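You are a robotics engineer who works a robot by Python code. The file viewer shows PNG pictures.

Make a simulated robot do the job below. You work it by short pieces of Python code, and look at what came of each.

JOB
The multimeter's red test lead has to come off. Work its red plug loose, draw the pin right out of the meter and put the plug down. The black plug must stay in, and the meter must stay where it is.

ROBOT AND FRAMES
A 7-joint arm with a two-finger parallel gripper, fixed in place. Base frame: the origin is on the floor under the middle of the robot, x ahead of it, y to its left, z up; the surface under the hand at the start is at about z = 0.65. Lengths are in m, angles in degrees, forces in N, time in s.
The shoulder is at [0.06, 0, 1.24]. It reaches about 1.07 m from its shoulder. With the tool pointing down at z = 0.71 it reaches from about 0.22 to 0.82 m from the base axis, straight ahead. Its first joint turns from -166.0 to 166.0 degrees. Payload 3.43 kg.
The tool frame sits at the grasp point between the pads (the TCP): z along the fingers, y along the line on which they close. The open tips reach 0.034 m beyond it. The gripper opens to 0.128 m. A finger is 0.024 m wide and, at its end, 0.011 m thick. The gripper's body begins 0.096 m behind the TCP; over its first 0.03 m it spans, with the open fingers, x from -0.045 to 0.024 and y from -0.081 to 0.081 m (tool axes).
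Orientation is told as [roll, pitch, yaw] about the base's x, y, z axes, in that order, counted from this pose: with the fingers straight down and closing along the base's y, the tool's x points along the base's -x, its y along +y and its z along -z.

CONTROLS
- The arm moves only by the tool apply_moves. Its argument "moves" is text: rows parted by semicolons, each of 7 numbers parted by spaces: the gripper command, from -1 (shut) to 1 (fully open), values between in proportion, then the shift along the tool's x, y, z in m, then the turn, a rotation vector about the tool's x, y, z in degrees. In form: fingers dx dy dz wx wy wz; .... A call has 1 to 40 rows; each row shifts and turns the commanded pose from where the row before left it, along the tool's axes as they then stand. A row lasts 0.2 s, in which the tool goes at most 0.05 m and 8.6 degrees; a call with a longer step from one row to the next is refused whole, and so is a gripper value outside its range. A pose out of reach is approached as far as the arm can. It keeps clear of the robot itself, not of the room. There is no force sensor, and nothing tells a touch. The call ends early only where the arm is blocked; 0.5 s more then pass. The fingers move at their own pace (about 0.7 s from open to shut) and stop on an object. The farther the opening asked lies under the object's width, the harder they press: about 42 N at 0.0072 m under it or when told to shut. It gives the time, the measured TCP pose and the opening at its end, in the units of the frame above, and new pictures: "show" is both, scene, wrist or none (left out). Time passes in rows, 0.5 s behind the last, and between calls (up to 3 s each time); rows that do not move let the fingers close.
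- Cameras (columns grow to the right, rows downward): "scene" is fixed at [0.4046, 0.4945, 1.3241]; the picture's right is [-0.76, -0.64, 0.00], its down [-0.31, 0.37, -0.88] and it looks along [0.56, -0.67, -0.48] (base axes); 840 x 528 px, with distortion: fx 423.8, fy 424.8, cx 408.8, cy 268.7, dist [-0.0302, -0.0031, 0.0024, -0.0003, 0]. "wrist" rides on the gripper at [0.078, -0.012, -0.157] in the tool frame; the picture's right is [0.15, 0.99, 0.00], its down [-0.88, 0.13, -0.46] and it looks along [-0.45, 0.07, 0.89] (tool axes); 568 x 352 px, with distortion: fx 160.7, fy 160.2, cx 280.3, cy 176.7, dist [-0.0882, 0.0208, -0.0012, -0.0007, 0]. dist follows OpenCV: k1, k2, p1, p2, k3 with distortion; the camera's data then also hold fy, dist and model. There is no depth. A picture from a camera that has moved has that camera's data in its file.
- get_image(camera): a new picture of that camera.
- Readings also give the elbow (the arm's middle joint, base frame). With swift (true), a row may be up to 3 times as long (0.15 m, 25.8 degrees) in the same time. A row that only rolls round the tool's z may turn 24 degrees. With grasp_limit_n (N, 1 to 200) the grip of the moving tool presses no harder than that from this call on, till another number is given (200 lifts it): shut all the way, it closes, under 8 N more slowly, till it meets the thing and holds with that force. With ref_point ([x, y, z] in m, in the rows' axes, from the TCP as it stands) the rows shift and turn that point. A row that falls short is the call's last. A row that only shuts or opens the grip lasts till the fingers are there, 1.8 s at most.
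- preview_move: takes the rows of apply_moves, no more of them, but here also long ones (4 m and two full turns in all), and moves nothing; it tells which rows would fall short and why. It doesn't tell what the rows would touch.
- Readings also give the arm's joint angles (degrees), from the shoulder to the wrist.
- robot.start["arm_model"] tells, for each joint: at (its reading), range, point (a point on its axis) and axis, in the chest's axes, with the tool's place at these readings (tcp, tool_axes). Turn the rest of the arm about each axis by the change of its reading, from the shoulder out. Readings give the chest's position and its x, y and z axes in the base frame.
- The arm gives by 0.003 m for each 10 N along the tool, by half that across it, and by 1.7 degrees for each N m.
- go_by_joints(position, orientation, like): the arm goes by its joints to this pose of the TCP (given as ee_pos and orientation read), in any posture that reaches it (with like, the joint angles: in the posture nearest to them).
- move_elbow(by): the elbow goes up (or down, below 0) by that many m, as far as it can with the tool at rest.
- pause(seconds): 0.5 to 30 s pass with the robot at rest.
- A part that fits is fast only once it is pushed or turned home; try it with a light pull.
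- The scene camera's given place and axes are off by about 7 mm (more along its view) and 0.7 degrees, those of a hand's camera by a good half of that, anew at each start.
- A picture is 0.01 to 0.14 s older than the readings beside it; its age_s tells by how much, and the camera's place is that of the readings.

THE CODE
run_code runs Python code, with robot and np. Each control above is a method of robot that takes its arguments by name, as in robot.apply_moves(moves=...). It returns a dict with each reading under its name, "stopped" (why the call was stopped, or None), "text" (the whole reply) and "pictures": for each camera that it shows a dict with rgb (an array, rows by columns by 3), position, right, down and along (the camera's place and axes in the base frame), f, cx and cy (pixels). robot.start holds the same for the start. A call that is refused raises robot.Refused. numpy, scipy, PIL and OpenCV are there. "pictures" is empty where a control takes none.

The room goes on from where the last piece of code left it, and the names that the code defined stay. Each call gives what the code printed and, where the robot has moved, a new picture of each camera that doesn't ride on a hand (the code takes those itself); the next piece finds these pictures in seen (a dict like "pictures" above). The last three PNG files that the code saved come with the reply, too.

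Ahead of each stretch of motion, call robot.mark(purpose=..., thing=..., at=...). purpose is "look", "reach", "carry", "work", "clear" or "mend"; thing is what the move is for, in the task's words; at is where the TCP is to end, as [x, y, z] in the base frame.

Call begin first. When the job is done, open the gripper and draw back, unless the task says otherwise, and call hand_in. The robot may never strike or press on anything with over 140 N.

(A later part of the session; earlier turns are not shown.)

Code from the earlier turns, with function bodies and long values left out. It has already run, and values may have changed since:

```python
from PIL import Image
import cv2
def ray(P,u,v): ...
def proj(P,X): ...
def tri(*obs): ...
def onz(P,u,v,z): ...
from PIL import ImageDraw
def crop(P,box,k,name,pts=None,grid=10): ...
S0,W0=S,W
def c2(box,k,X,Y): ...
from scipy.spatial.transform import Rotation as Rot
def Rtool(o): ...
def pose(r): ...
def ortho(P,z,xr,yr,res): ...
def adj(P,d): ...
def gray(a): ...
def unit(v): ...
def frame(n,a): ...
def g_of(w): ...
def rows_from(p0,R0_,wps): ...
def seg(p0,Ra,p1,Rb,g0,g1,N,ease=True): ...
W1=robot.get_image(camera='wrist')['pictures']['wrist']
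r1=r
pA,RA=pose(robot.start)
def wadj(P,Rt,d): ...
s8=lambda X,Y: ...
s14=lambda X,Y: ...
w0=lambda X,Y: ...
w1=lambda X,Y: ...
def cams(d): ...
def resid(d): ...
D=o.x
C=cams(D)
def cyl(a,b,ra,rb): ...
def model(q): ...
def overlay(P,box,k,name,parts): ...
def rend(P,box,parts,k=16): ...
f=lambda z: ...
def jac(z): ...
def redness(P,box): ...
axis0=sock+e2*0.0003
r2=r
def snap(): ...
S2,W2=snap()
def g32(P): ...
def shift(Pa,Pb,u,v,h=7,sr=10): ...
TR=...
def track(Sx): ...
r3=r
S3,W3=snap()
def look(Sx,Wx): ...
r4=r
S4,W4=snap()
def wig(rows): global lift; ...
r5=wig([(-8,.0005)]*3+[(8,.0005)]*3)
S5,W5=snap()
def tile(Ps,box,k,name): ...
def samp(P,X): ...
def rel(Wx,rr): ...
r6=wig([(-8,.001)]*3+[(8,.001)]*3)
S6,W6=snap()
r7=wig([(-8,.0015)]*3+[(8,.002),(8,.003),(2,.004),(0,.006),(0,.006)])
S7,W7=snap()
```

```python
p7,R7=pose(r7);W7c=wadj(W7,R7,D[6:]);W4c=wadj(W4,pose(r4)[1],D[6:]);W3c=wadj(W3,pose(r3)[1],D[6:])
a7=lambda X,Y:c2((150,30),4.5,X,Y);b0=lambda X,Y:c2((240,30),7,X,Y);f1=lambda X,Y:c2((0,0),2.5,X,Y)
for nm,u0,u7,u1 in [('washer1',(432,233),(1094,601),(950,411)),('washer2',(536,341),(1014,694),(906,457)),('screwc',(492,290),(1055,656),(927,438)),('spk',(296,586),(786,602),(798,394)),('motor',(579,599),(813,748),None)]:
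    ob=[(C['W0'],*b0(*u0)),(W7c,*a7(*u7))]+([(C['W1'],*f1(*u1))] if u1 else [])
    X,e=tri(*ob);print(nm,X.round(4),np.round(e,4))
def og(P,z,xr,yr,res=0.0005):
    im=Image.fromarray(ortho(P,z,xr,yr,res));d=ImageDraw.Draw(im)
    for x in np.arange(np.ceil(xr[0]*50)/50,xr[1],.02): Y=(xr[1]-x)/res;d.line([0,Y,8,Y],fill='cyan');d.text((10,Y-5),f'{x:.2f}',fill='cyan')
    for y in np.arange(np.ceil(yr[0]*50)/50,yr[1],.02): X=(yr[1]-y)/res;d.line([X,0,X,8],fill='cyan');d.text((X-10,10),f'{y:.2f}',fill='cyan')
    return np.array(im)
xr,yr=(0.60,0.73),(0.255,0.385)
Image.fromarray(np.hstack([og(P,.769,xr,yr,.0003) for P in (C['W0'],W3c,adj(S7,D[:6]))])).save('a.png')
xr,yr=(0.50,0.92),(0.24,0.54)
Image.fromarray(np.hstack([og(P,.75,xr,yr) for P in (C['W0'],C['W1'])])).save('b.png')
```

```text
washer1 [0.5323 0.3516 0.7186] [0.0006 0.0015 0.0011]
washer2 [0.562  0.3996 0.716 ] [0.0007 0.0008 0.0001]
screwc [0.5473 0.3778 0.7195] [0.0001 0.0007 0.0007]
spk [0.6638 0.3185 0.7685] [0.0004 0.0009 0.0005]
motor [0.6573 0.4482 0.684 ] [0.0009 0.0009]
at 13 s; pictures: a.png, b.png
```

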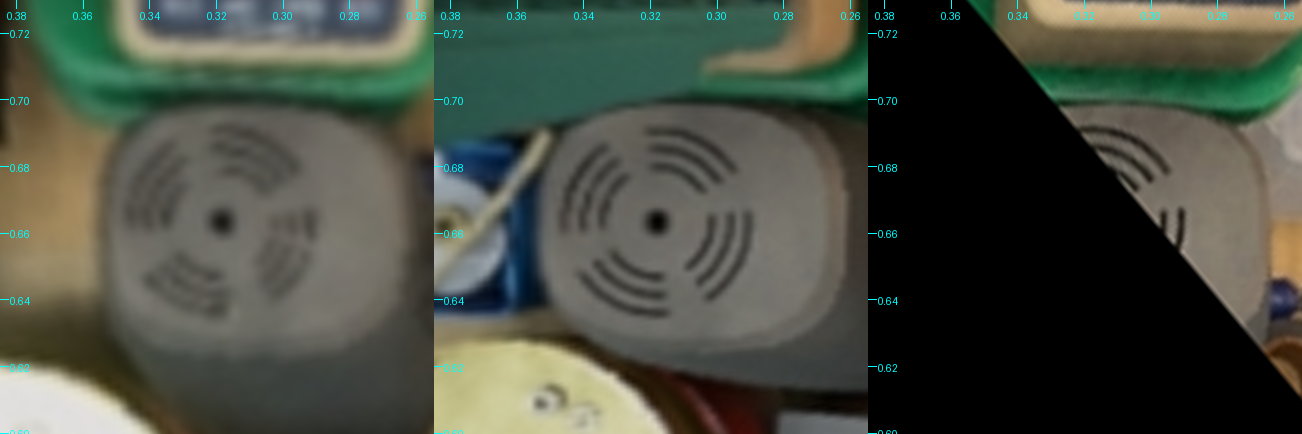

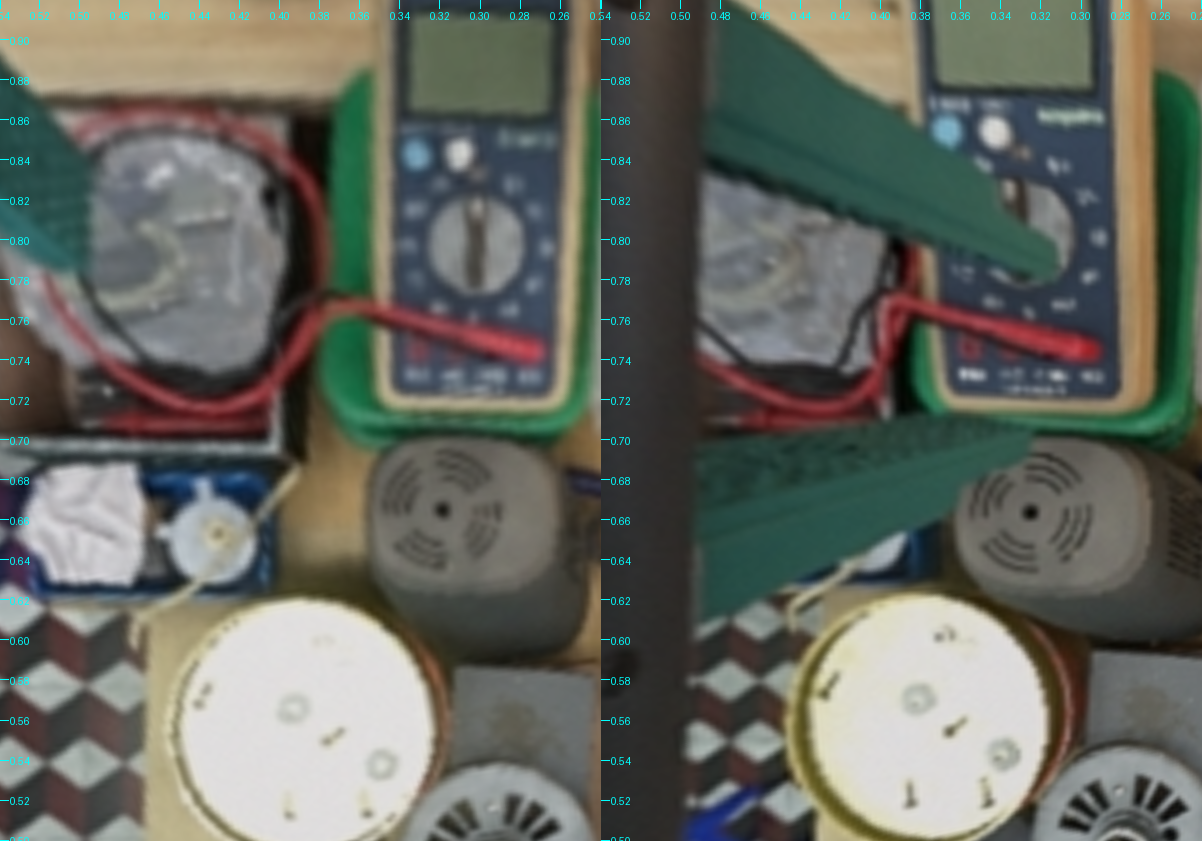

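```python
Ws=[robot.get_image(camera='wrist')['pictures']['wrist'] for _ in range(6)]
Wm=dict(W7,rgb=np.mean([x['rgb'] for x in Ws],0).astype(np.uint8))
box=(272,148,290,176)
ims=[]
for P in (W3,W6,W7,Wm):
    a_=P['rgb'][box[1]:box[3],box[0]:box[2]].astype(float);a_=np.clip((a_-20)*2.2,0,255).astype(np.uint8)
    ims.append(cv2.resize(a_,None,fx=20,fy=20,interpolation=cv2.INTER_CUBIC))
Image.fromarray(np.hstack(ims)).save('a.png')
for z in (.034,.045,.05,.055,.06,.065): print(z,proj(W7c,p7+R7@np.array([-.0035,0,z])).round(1),proj(W7c,p7+R7@np.array([.001,0,z])).round(1))
print(Wm['rgb'][152:166,280]);print(Wm['rgb'][152:166,281]);print(Wm['rgb'][152:166,283])
crop(S7,(310,440,345,478),24,'b.png',grid=5)
```

```text
0.034 [[281.  164.8]] [[281.5 161.6]]
0.045 [[280.9 161.7]] [[281.4 158.6]]
0.05 [[280.9 160.4]] [[281.4 157.3]]
0.055 [[280.9 159.1]] [[281.4 156.1]]
0.06 [[280.9 157.9]] [[281.4 155. ]]
0.065 [[280.9 156.7]] [[281.3 153.8]]
[[69 44 53]
 [83 47 53]
 [78 44 48]
 [72 44 47]
 [76 49 51]
 [73 53 55]
 [59 52 56]
 [49 57 61]
 [46 59 62]
 [51 58 57]
 [69 57 53]
 [87 53 48]
 [96 46 41]
 [99 43 39]]
[[ 69  45  55]
 [ 85  45  53]
 [ 84  41  47]
 [ 82  40  47]
 [ 87  46  53]
 [ 83  51  58]
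 [ 62  48  56]
 [ 48  49  58]
 [ 47  53  60]
 [ 57  55  57]
 [ 75  54  51]
 [ 90  44  40]
 [ 98  33  30]
 [101  28  26]]
[[52 48 61]
 [62 46 57]
 [72 48 58]
 [77 50 61]
 [74 52 63]
 [62 51 62]
 [50 49 61]
 [42 49 61]
 [41 49 59]
 [41 45 51]
 [40 33 35]
 [47 26 25]
 [61 26 23]
 [73 31 27]]
at 13 s; pictures: a.png, b.png
```

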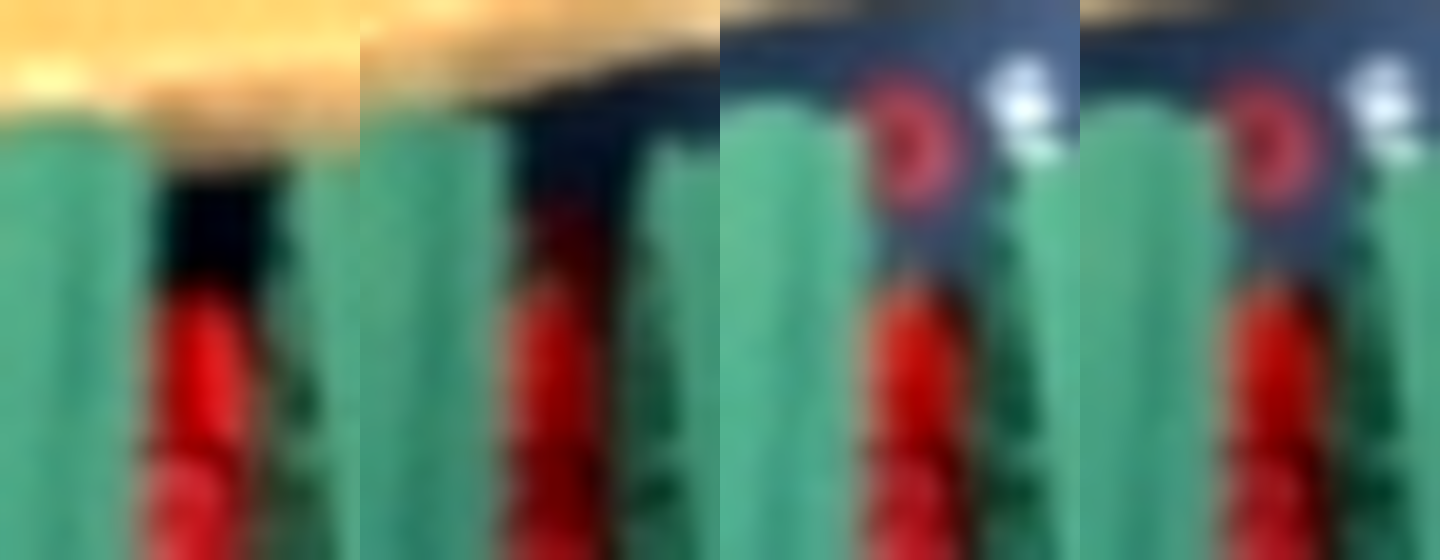

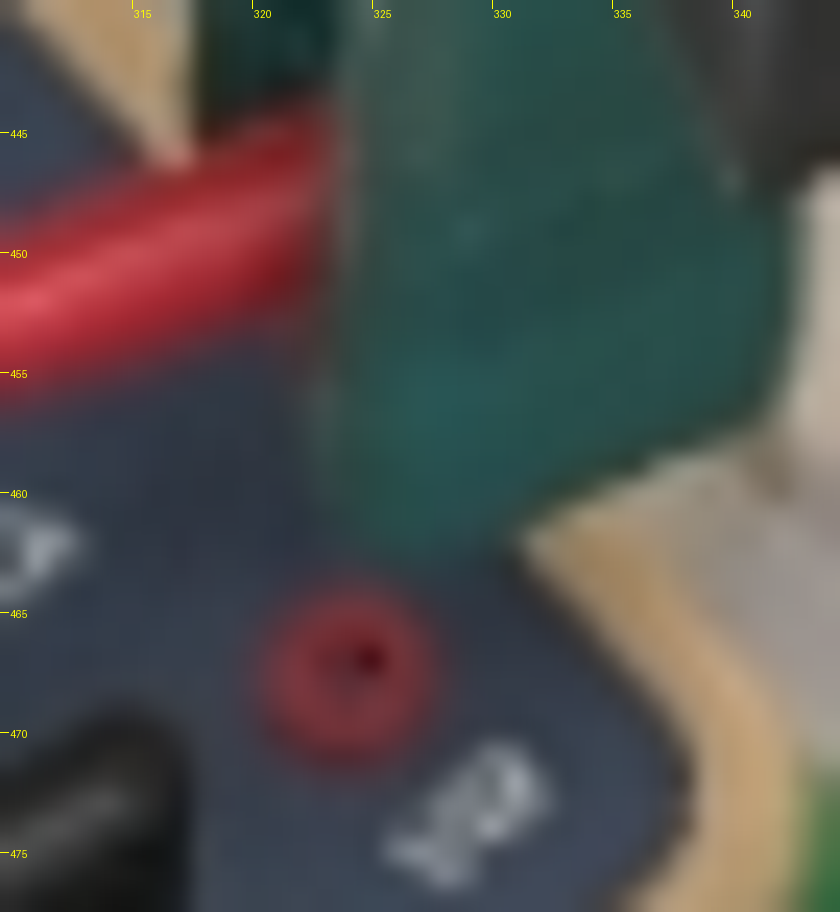

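```python
WT=dict(C['W0']);WT['position']=RA.T@(C['W0']['position']-pA)
for k in('right','down','along'):WT[k]=RA.T@C['W0'][k]
def toolpose(Wx):
    Rc=np.c_[Wx['right'],Wx['down'],Wx['along']];R00=np.c_[W0['right'],W0['down'],W0['along']]
    RR=Rc@(RA.T@R00).T;U,_,V=np.linalg.svd(RR);RR=U@V
    return Wx['position']-RR@(RA.T@(W0['position']-pA)),RR
for Wx,rr in((W1,r1),(W2,r2),(W3,r3),(W4,r4),(W5,r5),(W6,r6),(W7,r7)):
    pp,RR=toolpose(Wx);print(pp.round(4),rr['ee_pos'],((axis0-pp)@RR*1000).round(1))
for z in (.034,.040,.045,.05,.055,.06,.065): print(z,[proj(WT,np.array([x,0,z]))[0].round(1) for x in(-.0055,-.0035,-.001)])
print(robot.get_image(camera='wrist')['text'])
```

```text
[0.6987 0.2827 0.925 ] [0.699, 0.2836, 0.9231] [  2.3  -2.3 121.1]
[0.7167 0.273  0.8529] [0.7187, 0.2746, 0.8515] [-6.5 -0.4 46.6]
[0.7161 0.2724 0.8527] [0.7166, 0.2734, 0.851] [-7.2 -0.9 46.6]
[0.7171 0.2721 0.8539] [0.7173, 0.272, 0.8531] [-7.2  1.9 47.4]
[0.716  0.2767 0.8565] [0.7166, 0.2769, 0.8546] [-3.2 -0.7 50.3]
[0.7133 0.2746 0.8628] [0.7147, 0.2757, 0.8623] [-5.6 -0.5 57. ]
[0.708  0.2759 0.8886] [0.7081, 0.2748, 0.8874] [-4.2 -1.2 83.4]
0.034 [array([280.8, 167.3]), array([281. , 165.9]), array([281.3, 164.2])]
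0.04 [array([280.8, 165.6]), array([281. , 164.2]), array([281.3, 162.5])]
0.045 [array([280.8, 164.1]), array([281. , 162.8]), array([281.3, 161.1])]
0.05 [array([280.8, 162.8]), array([281. , 161.4]), array([281.3, 159.8])]
0.055 [array([280.8, 161.5]), array([281. , 160.2]), array([281.3, 158.5])]
0.06 [array([280.8, 160.2]), array([281. , 158.9]), array([281.3, 157.3])]
0.065 [array([280.8, 159. ]), array([281. , 157.7]), array([281.3, 156.1])]
taken
at 13 s; pictures: none, as the robot has not moved
```

```python
tipT_=np.array([-.006,0,.056])
cp=(toolpose(W7)[0]+p7)/2;cR=R7
ya,th=np.radians(22),np.radians(36)
a2=np.array([np.sin(ya),np.cos(ya),0]);u2=np.array([np.cos(ya),-np.sin(ya),0])
Rp=frame(np.array([0,0,1.])*np.cos(th)-u2*np.sin(th),a2)
t0=cp+cR@tipT_;t1=np.array([.677,.287,.769+.014]);tc=np.array([.678,.285,t0[2]+.008])
wv=Rot.from_matrix(cR.T@Rp).as_rotvec();N=10;wps=[]
for i in range(1,N+1):
    t=i/N;s_=.4*t+.6*(3*t*t-2*t**3)
    tt=(1-s_)**2*t0+2*s_*(1-s_)*tc+s_**2*t1;RR=cR@Rot.from_rotvec(wv*s_).as_matrix()
    wps.append((tt-RR@tipT_,RR,-1));print(tt.round(3),wps[-1][0].round(3))
mv=rows_from(cp,cR,wps)
pv=robot.preview_move(moves=mv)['text'];print(pv)
print('fan motor',tri((C['W0'],*b0(292,28)),(W7c,*a7(1267,431))))
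if 'every row is in reach' in pv:
    robot.mark(purpose='carry',thing='red plug',at=[float(x) for x in wps[-1][0]])
    r8=robot.apply_moves(moves=mv);print(r8['text']);cp,cR=wps[-1][:2]
    S8,W8=snap();track(S8)
    crop(S8,(200,385,420,528),6,'a.png',grid=20);crop(W8,(190,100,380,220),7,'b.png',grid=20)
```

```text
[0.718 0.281 0.835] [0.702 0.277 0.888]
[0.711 0.282 0.835] [0.693 0.278 0.888]
[0.703 0.283 0.834] [0.684 0.28  0.886]
[0.696 0.284 0.831] [0.674 0.283 0.883]
[0.689 0.284 0.825] [0.665 0.285 0.876]
[0.684 0.285 0.818] [0.657 0.288 0.867]
[0.68  0.286 0.808] [0.652 0.29  0.857]
[0.678 0.286 0.798] [0.648 0.291 0.846]
[0.677 0.287 0.789] [0.645 0.293 0.836]
[0.677 0.287 0.783] [0.644 0.294 0.828]
every row is in reach
fan motor (array([0.472317  , 0.28887468, 0.70947243]), [np.float64(0.00029340374652785345), np.float64(0.00029340374652790625)])
t: 15.7
ee_pos: [0.6455, 0.2942, 0.8266]
orientation: [-36.2, -0.1, 68.1]
width: 0.0076
joint angles: [4.2, 88.0, -117.2, 97.0, 51.9, -82.7, 36.5]
elbow: [0.497, 0.003, 1.2061]
joints allow a turn about the tool's z of: [200.0, -220.0]
chest position: [0.0591, 0.0005, 1.2405]
chest axes: [[1.0, 0.0, 0.0], [0.0, 1.0, 0.0], [0.0, 0.0, 1.0]]
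lcdBL:(+0.78,+0.11|0.99)  blue:(+0.68,+0.09|0.99)  10A:(+0.79,+0.09|1.00)  corner:(+0.73,-0.11|0.99)  CAT:(+0.72,+0.05|0.99)  black:(+0.26,+0.38|0.86)  green:(+0.60,-0.14|1.00)  K10:(-0.02,+0.01|1.00)
at 16 s; pictures: scene, a.png, b.png
```

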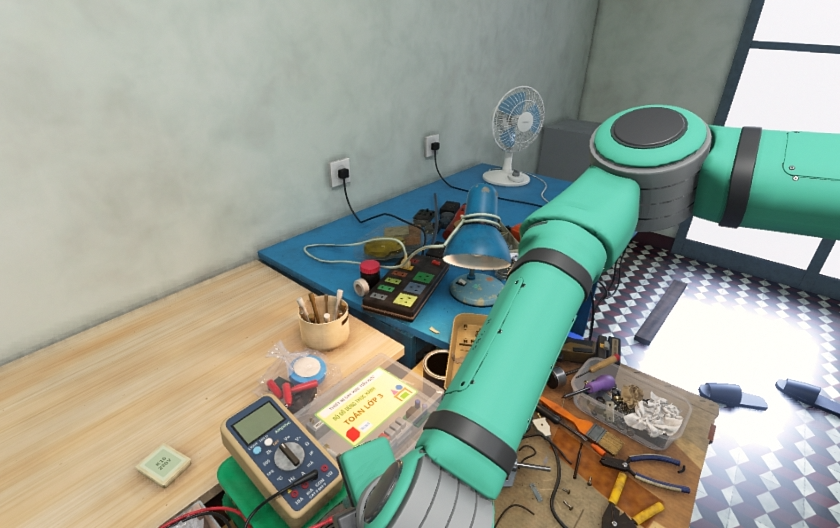

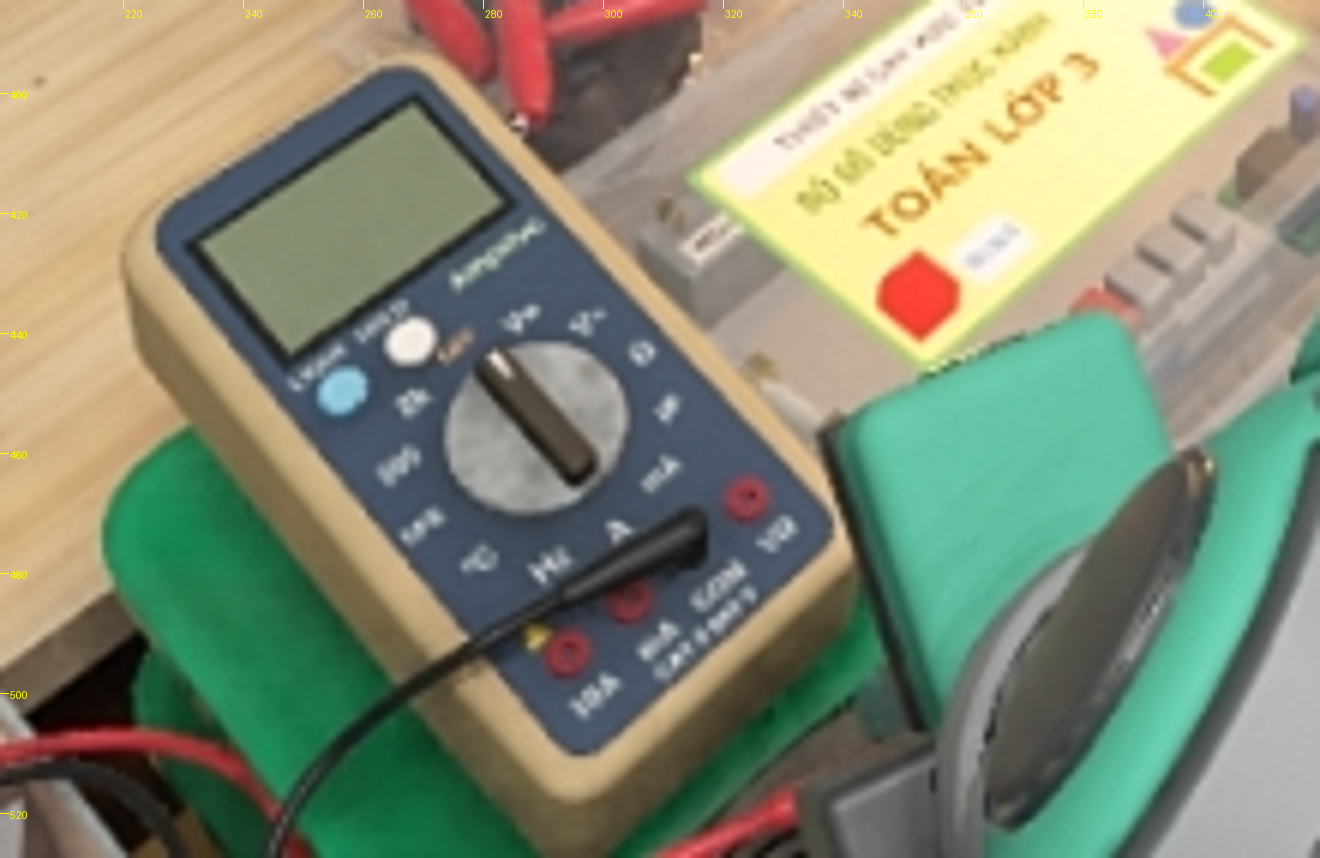

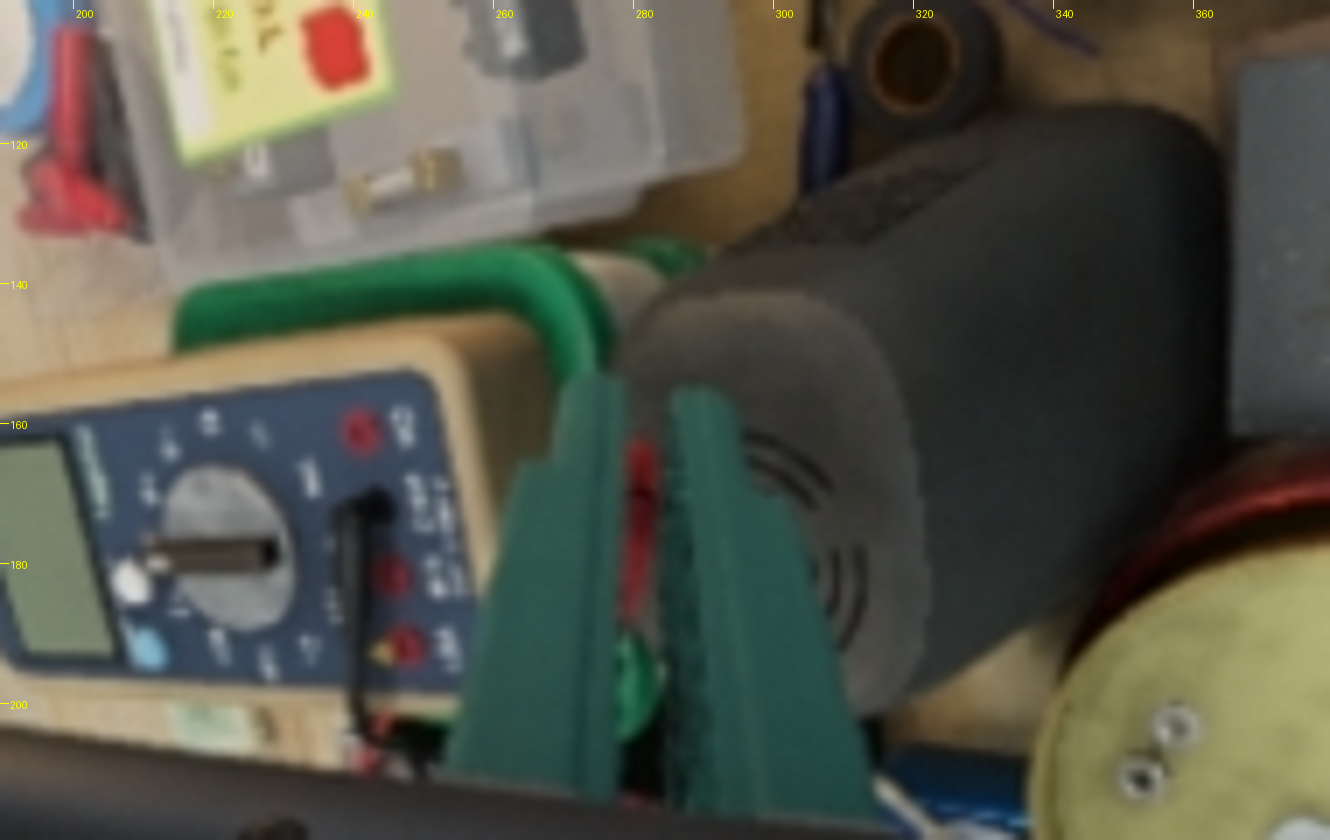

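```python
Ws=[robot.get_image(camera='wrist')['pictures']['wrist'] for _ in range(8)]
Wm=dict(W8,rgb=np.mean([x['rgb'] for x in Ws],0).astype(np.uint8))
box=(268,148,294,180)
a_=Wm['rgb'][box[1]:box[3],box[0]:box[2]].astype(float);a_=np.clip((a_-25)*3.5,0,255).astype(np.uint8)
Image.fromarray(cv2.resize(a_,None,fx=25,fy=25,interpolation=cv2.INTER_CUBIC)).save('a.png')
print(Wm['rgb'][152:166,277:286,1])
p8,R8=toolpose(W8);print(p8,p8+R8@tipT_, pose(r8)[0]+R8@tipT_)
W8c=wadj(W8,R8,D[6:])
Image.fromarray(np.hstack([og(P,.769,(0.60,0.73),(0.255,0.385),.0003) for P in (W3c,W8c)])).save('b.png')
```

```text
[[56 61 61 61 61 60 59 58 58]
 [68 68 62 59 58 57 56 55 55]
 [83 79 68 59 55 53 52 52 53]
 [87 83 70 59 54 52 51 51 54]
 [88 84 70 61 57 53 52 52 59]
 [88 84 71 62 58 55 54 55 66]
 [87 84 73 64 59 57 56 55 67]
 [86 83 73 65 60 58 56 55 61]
 [86 83 74 66 59 56 56 56 59]
 [86 81 71 62 55 53 55 57 61]
 [85 80 69 59 50 49 53 56 61]
 [84 78 66 55 45 43 49 53 58]
 [83 76 60 47 36 35 43 49 57]
 [83 76 58 38 26 28 38 43 52]]
[0.64316293 0.29431023 0.82831033] [0.67620184 0.28754712 0.78320278] [0.67853891 0.28743689 0.78149245]
at 16 s; pictures: a.png, b.png
```

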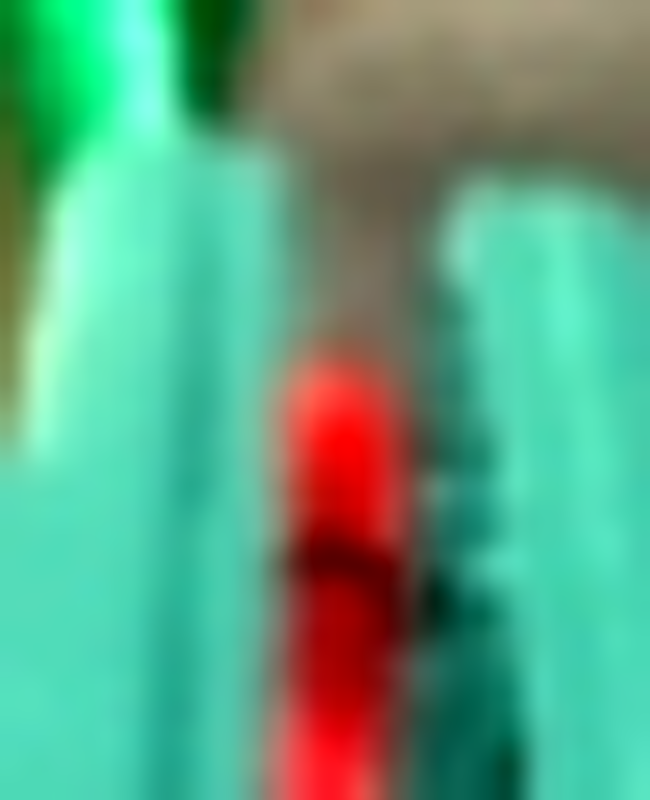

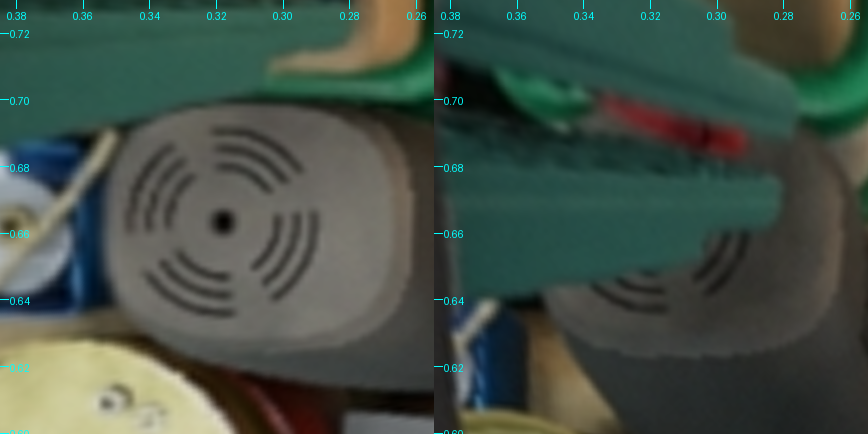

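```python
pd=cp+np.array([-.001,.002,-.013])
robot.mark(purpose='carry',thing='red plug',at=[float(x) for x in pd])
wps=seg(cp,cR,pd,cR,-1,-1,4)+[(pd,cR,-1)]+[(pd,cR,g_of(w_)) for w_ in (.011,.015,.019)]
r9=robot.apply_moves(moves=rows_from(cp,cR,wps));print(r9['text']);cp=pd
S9,W9=snap();track(S9)
crop(S9,(200,385,420,528),6,'a.png',grid=20);crop(W9,(220,120,350,220),10,'b.png',grid=20)
```

```text
t: 17.4
ee_pos: [0.6442, 0.2965, 0.8121]
orientation: [-36.2, -0.1, 68.1]
width: 0.019
joint angles: [3.7, 86.6, -117.8, 95.9, 50.8, -82.4, 36.7]
elbow: [0.4953, 0.0089, 1.1964]
joints allow a turn about the tool's z of: [200.0, -220.0]
chest position: [0.0591, 0.0005, 1.2405]
chest axes: [[1.0, 0.0, 0.0], [0.0, 1.0, 0.0], [0.0, 0.0, 1.0]]
lcdBL:(+0.75,+0.10|0.99)  blue:(+0.69,+0.07|0.99)  10A:(+0.80,+0.09|1.00)  corner:(+0.75,-0.15|0.99)  CAT:(+0.73,+0.05|1.00)  black:(+0.23,+0.38|0.86)  green:(+0.64,-0.15|1.00)  K10:(-0.02,+0.01|1.00)
at 18 s; pictures: scene, a.png, b.png
```

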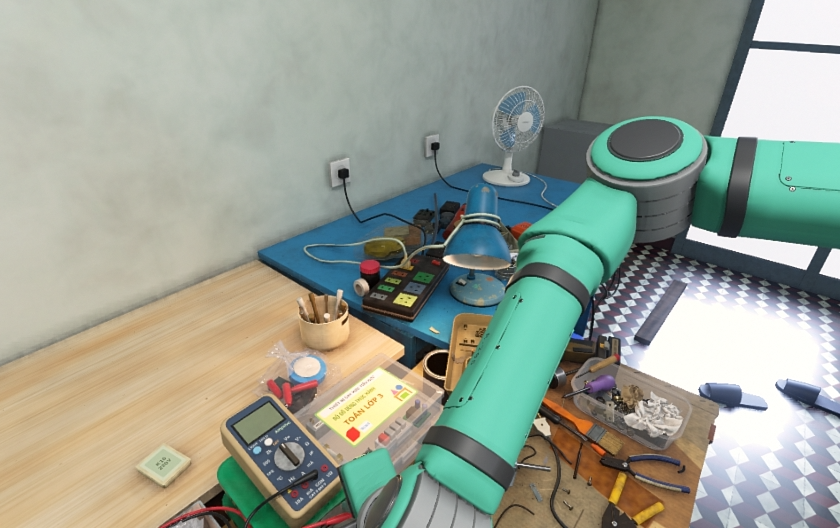

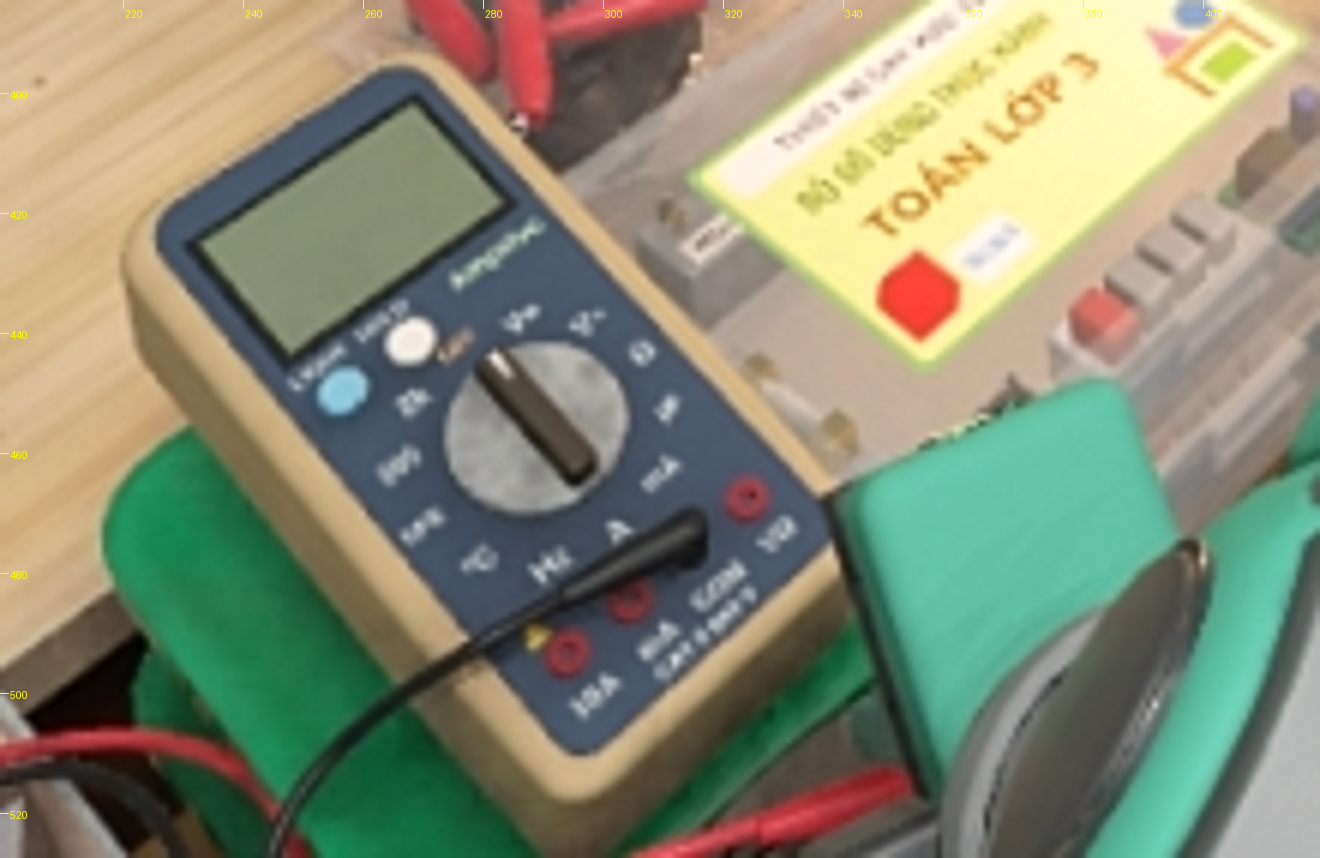

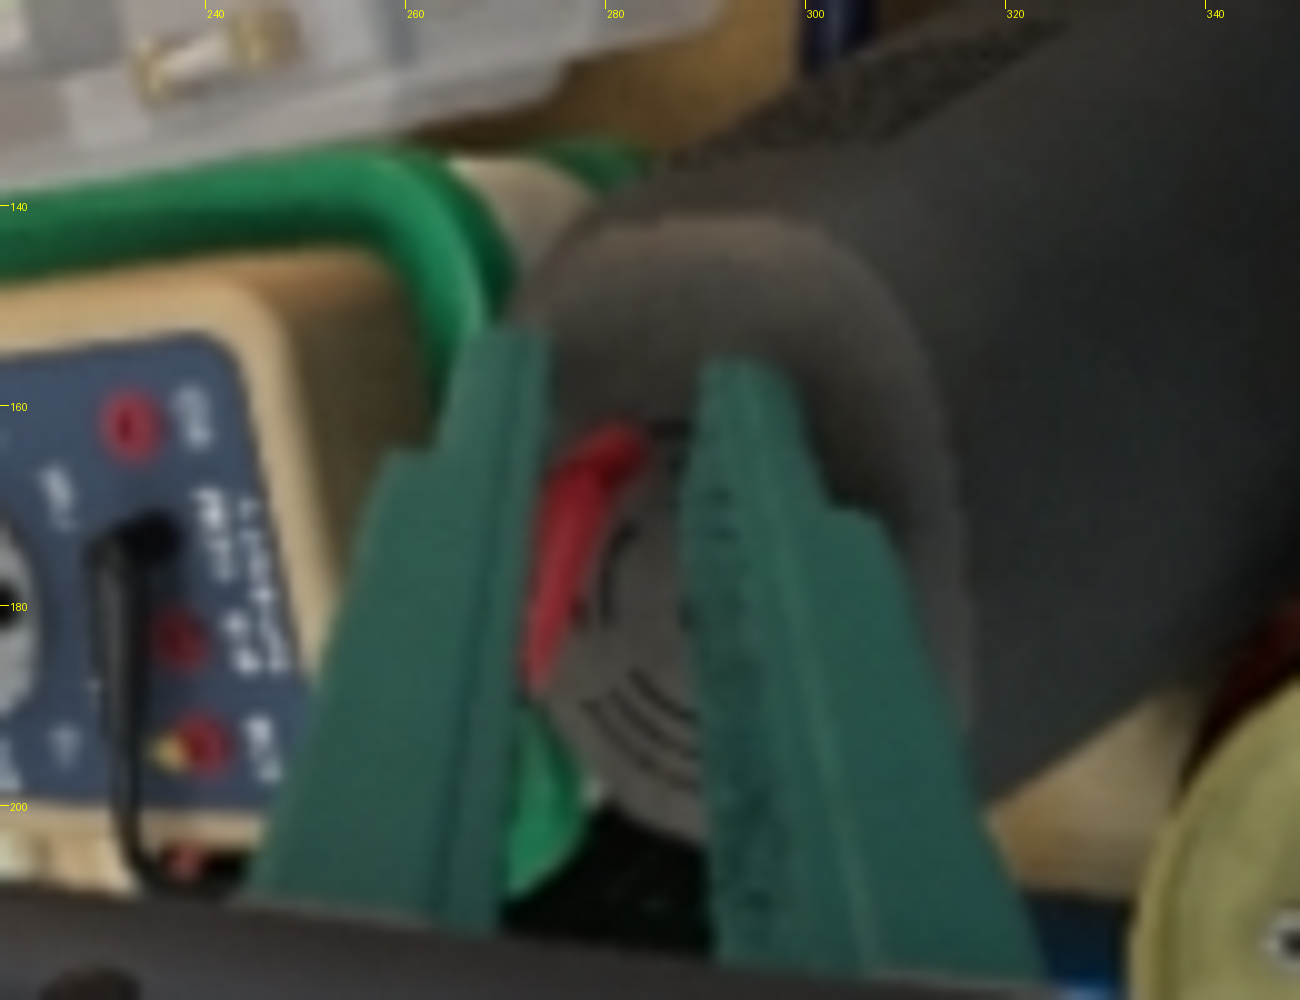

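```python
p9,R9=toolpose(W9);W9c=wadj(W9,R9,D[6:]);Sc=adj(S9,D[:6])
print('head',tri((Sc,*c2((200,385),6,893,783)),(W9c,*c2((220,120),10,575,490))))
print('relief',tri((Sc,*c2((200,385),6,762,828)),(W9c,*c2((220,120),10,537,665))))
print(cR[:,1])
pe=cp+cR@np.array([0,-.004,0])
robot.mark(purpose='clear',thing='red plug',at=[float(x) for x in pe])
r10=robot.apply_moves(moves=rows_from(cp,cR,seg(cp,cR,pe,cR,g_of(.019),g_of(.027),2,False)));print(r10['text']);cp=pe
S10,W10=snap();track(S10)
tile([S9,S10],(290,490,370,528),9,'a.png');tile([W9,W10],(250,135,320,210),10,'b.png')
```

```text
head (array([0.66734557, 0.29450127, 0.78807783]), [np.float64(0.0008603795199624838), np.float64(0.0008603795199624334)])
relief (array([0.68037976, 0.31916005, 0.78819827]), [np.float64(1.3141630117072564e-06), np.float64(1.3141630116577152e-06)])
[-0.7501075   0.3030631  -0.58778525]
t: 18.3
ee_pos: [0.6477, 0.2939, 0.8139]
orientation: [-36.2, 0.0, 68.1]
width: 0.0268
joint angles: [3.6, 87.3, -118.2, 95.8, 51.4, -81.7, 36.7]
elbow: [0.4956, 0.0084, 1.1957]
joints allow a turn about the tool's z of: [200.0, -220.0]
chest position: [0.0591, 0.0006, 1.2405]
chest axes: [[1.0, 0.0, 0.0001], [0.0, 1.0, -0.0001], [-0.0001, 0.0001, 1.0]]
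lcdBL:(+0.75,+0.12|0.99)  blue:(+0.74,+0.09|0.99)  10A:(+0.81,+0.10|1.00)  corner:(+0.73,-0.14|0.99)  CAT:(+0.74,+0.03|0.99)  black:(+0.23,+0.39|0.86)  green:(+0.62,-0.14|1.00)  K10:(-0.01,+0.01|1.00)
at 18 s; pictures: scene, a.png, b.png
```

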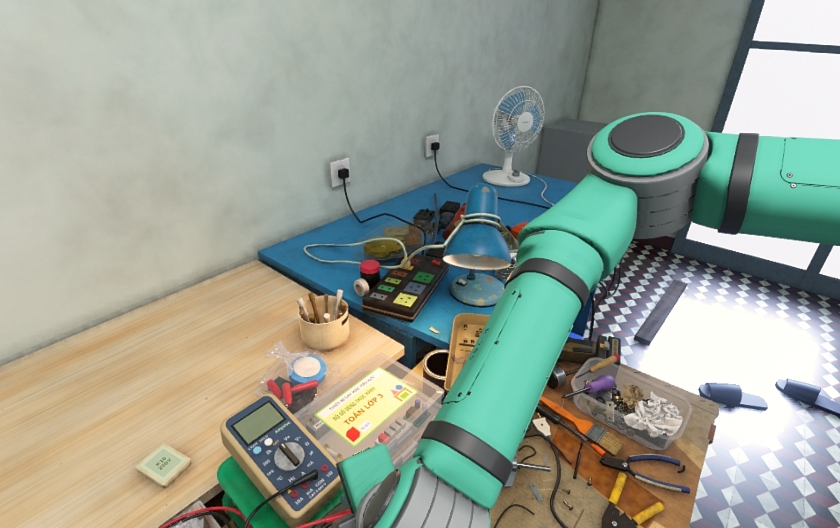

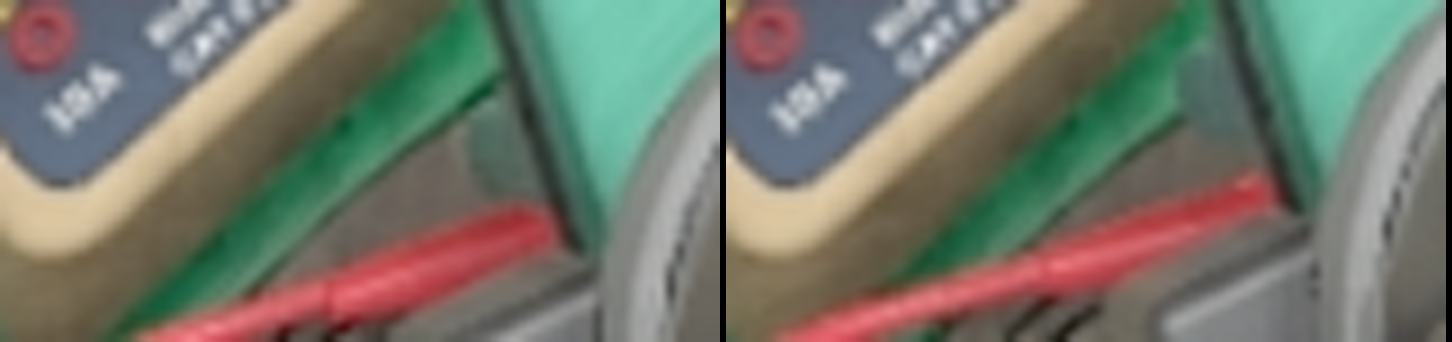

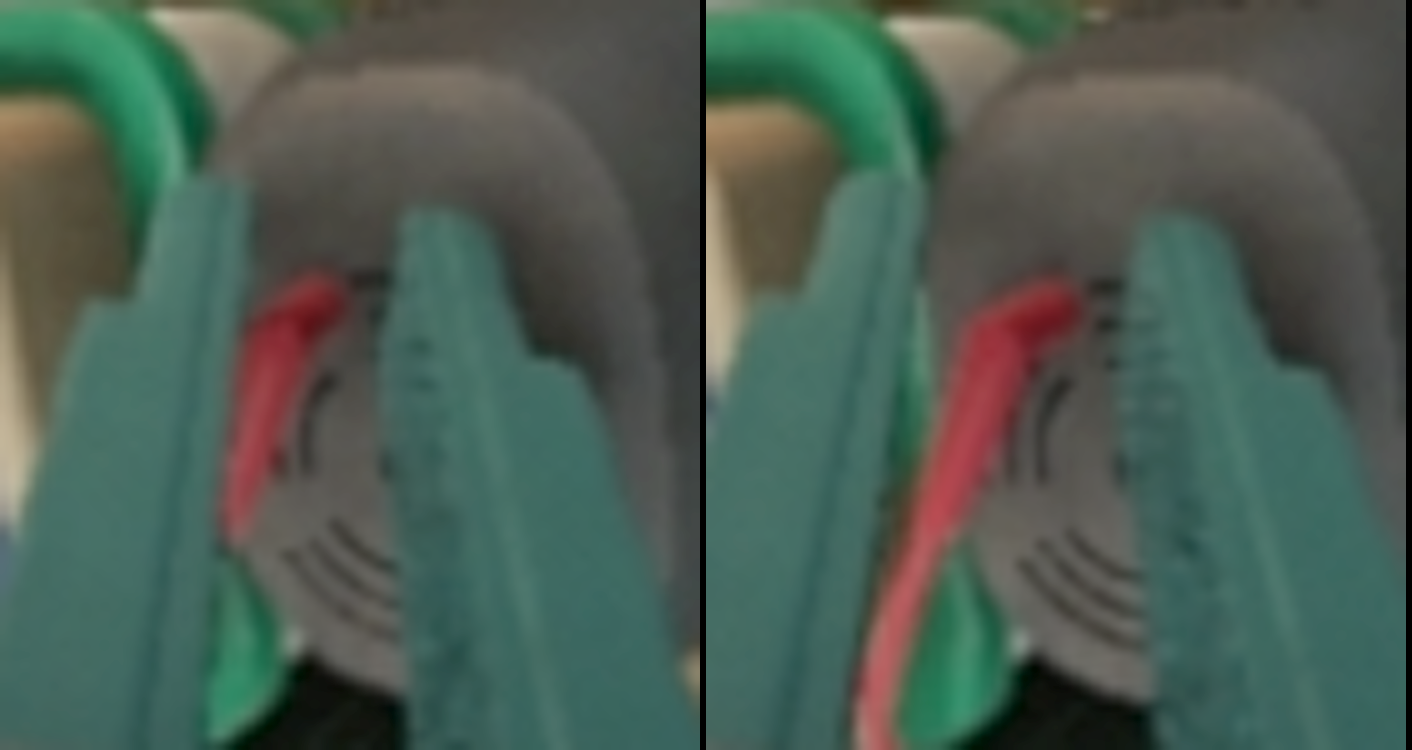

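```python
Rf=frame([-.2,0,.98],a2)
b0_=cp;b1_=cp-cR[:,2]*.07;b2_=np.array([.615,.265,.95])
wv=Rot.from_matrix(cR.T@Rf).as_rotvec();N=9;wps=[]
for i in range(1,N+1):
    t=i/N;s_=.25*t+.75*(3*t*t-2*t**3)
    tt=(1-s_)**2*b0_+2*s_*(1-s_)*b1_+s_**2*b2_;k=max(0,(s_-.2)/.8)
    wps.append((tt,cR@Rot.from_rotvec(wv*k).as_matrix(),g_of(.027)+(1-g_of(.027))*k))
mv=rows_from(cp,cR,wps);pv=robot.preview_move(moves=mv)['text'];print(pv)
if 'every row is in reach' in pv:
    robot.mark(purpose='clear',thing='red plug',at=[float(x) for x in b2_])
    r11=robot.apply_moves(moves=mv);print(r11['text']);cp,cR=wps[-1][:2]
    S11,W11=snap();track(S11)
    crop(S11,(200,385,420,528),6,'a.png',grid=20);crop(W11,(170,90,360,220),7,'b.png',grid=20)
```

```text
every row is in reach
t: 20.5
ee_pos: [0.6154, 0.2667, 0.9473]
orientation: [-10.9, -4.1, 69.0]
width: 0.1278
joint angles: [19.2, 94.0, -100.1, 103.5, 79.7, -78.3, 17.6]
elbow: [0.4821, -0.1048, 1.2654]
joints allow a turn about the tool's z of: [170.0, -190.0]
chest position: [0.0592, 0.0004, 1.2405]
chest axes: [[1.0, 0.0001, 0.0], [-0.0001, 1.0, 0.0], [0.0, 0.0, 1.0]]
lcdBL:(+0.77,+0.11|0.99)  blue:(+0.74,+0.10|1.00)  10A:(+0.81,+0.10|1.00)  corner:(+0.78,-0.07|0.99)  CAT:(+0.74,+0.04|1.00)  black:(+0.25,+0.38|0.86)  green:(+0.64,-0.15|1.00)  K10:(-0.03,-0.02|1.00)
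at 21 s; pictures: scene, a.png, b.png
```

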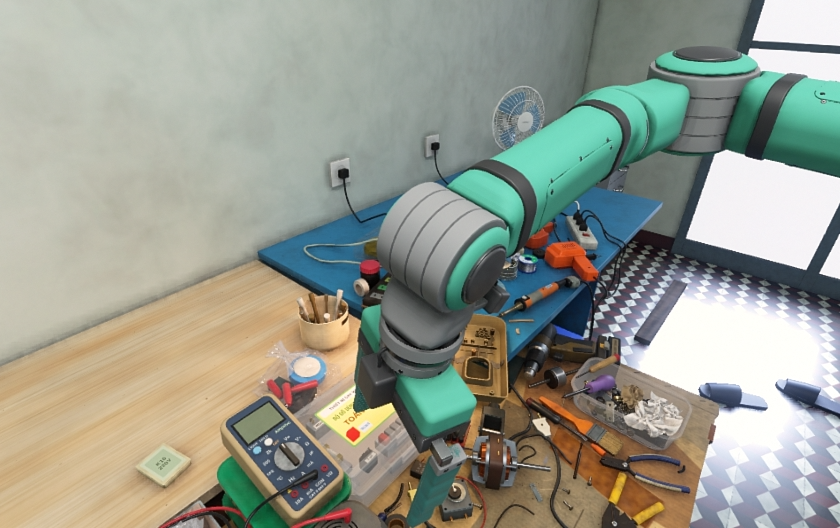

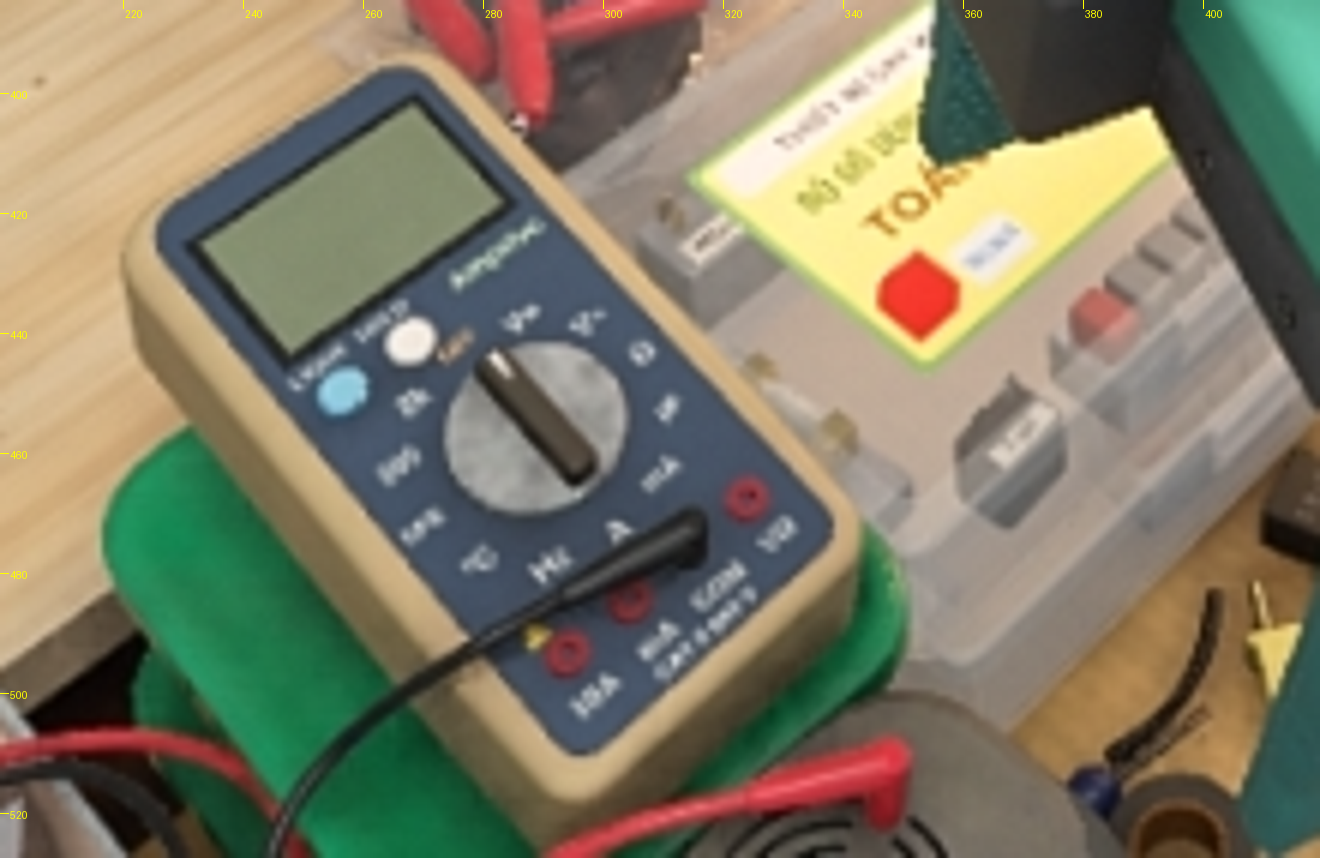

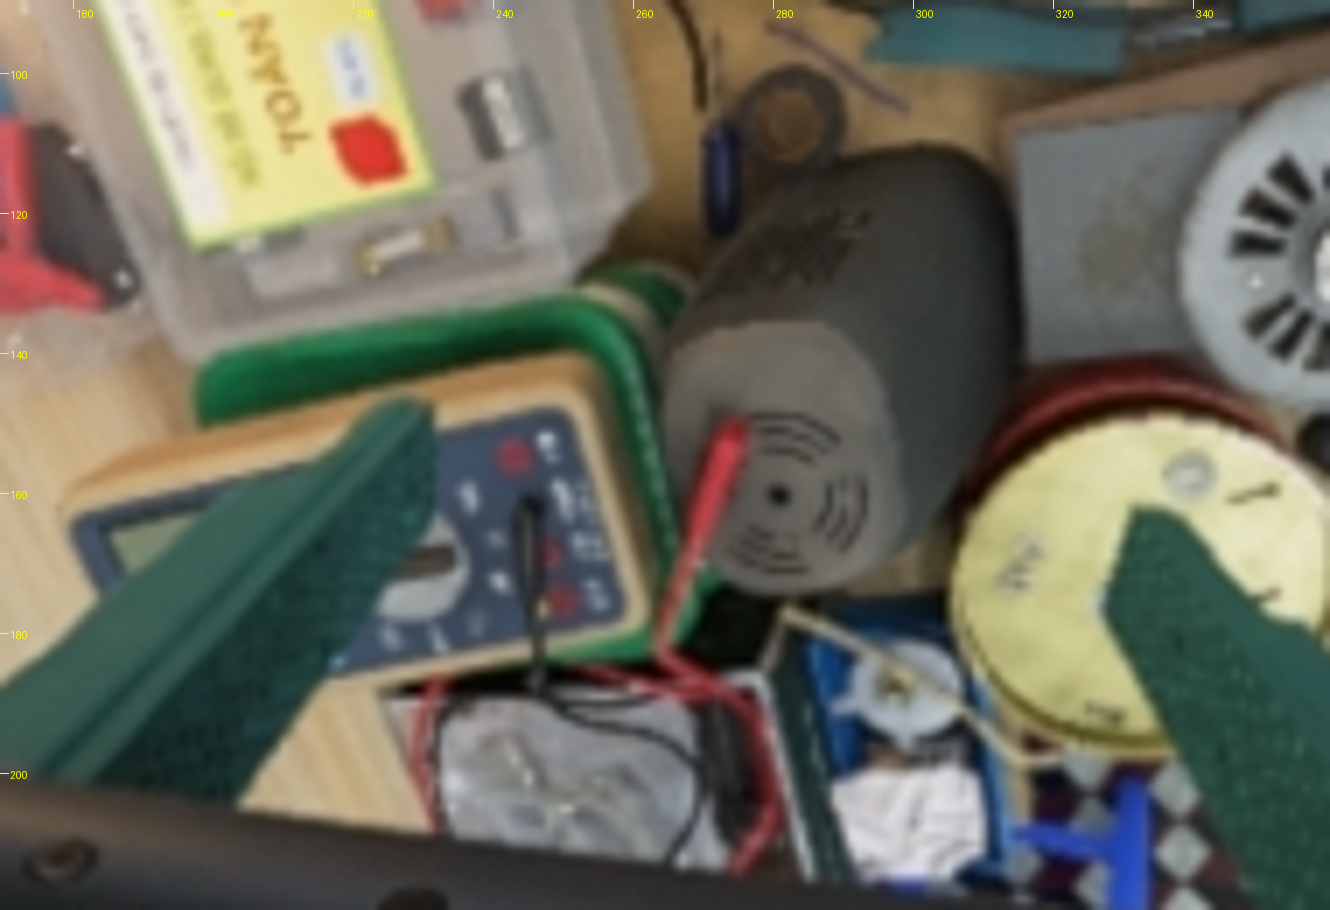

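```python
robot.pause(seconds=4)
S12,W12=snap();track(S12)
print('plug drift',shift(S11,S12,346,514,7),'since release',shift(S10,S11,325,519,4))
print('black vs after-grip',shift(S7,S12,310,476,6),shift(S4,S12,305,478,4))
W12c=wadj(W12,toolpose(W12)[1],D[6:]);Sc=adj(S12,D[:6])
print('head',tri((Sc,*c2((200,385),6,886,760)),(W12c,*c2((170,90),7,727,455))))
print('foot on top plane',onz(Sc,*c2((200,385),6,885,812),.769),onz(W12c,*c2((170,90),7,735,430),.769))
tile([S11,S12],(315,498,365,528),14,'a.png');tile([S0,S12],(280,450,335,500),12,'b.png');tile([W11,W12],(255,135,300,185),14,'c.png')
```

```text
lcdBL:(+0.77,+0.09|0.99)  blue:(+0.74,+0.09|0.99)  10A:(+0.79,+0.08|1.00)  corner:(+0.76,-0.08|0.99)  CAT:(+0.73,+0.05|1.00)  black:(+0.30,+0.37|0.87)  green:(+0.61,-0.14|1.00)  K10:(-0.00,-0.01|1.00)
plug drift (array([-0.01230812, -0.01419258], dtype=float32), 0.9997464775779524) since release (array([ 6.027809, -3.640471], dtype=float32), 0.9440257129545327)
black vs after-grip (array([ 0.22055912, -0.01853371], dtype=float32), 0.9749452992986918) (array([-0.45715427,  0.38294506], dtype=float32), 0.9387494781287123)
head (array([0.67042326, 0.29376306, 0.79130429]), [np.float64(0.0006665932168510103), np.float64(0.00066659321685113)])
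foot on top plane [0.67212644 0.29361467 0.769     ] [0.67395749 0.29352336 0.769     ]
at 25 s; pictures: scene, a.png, b.png, c.png
```

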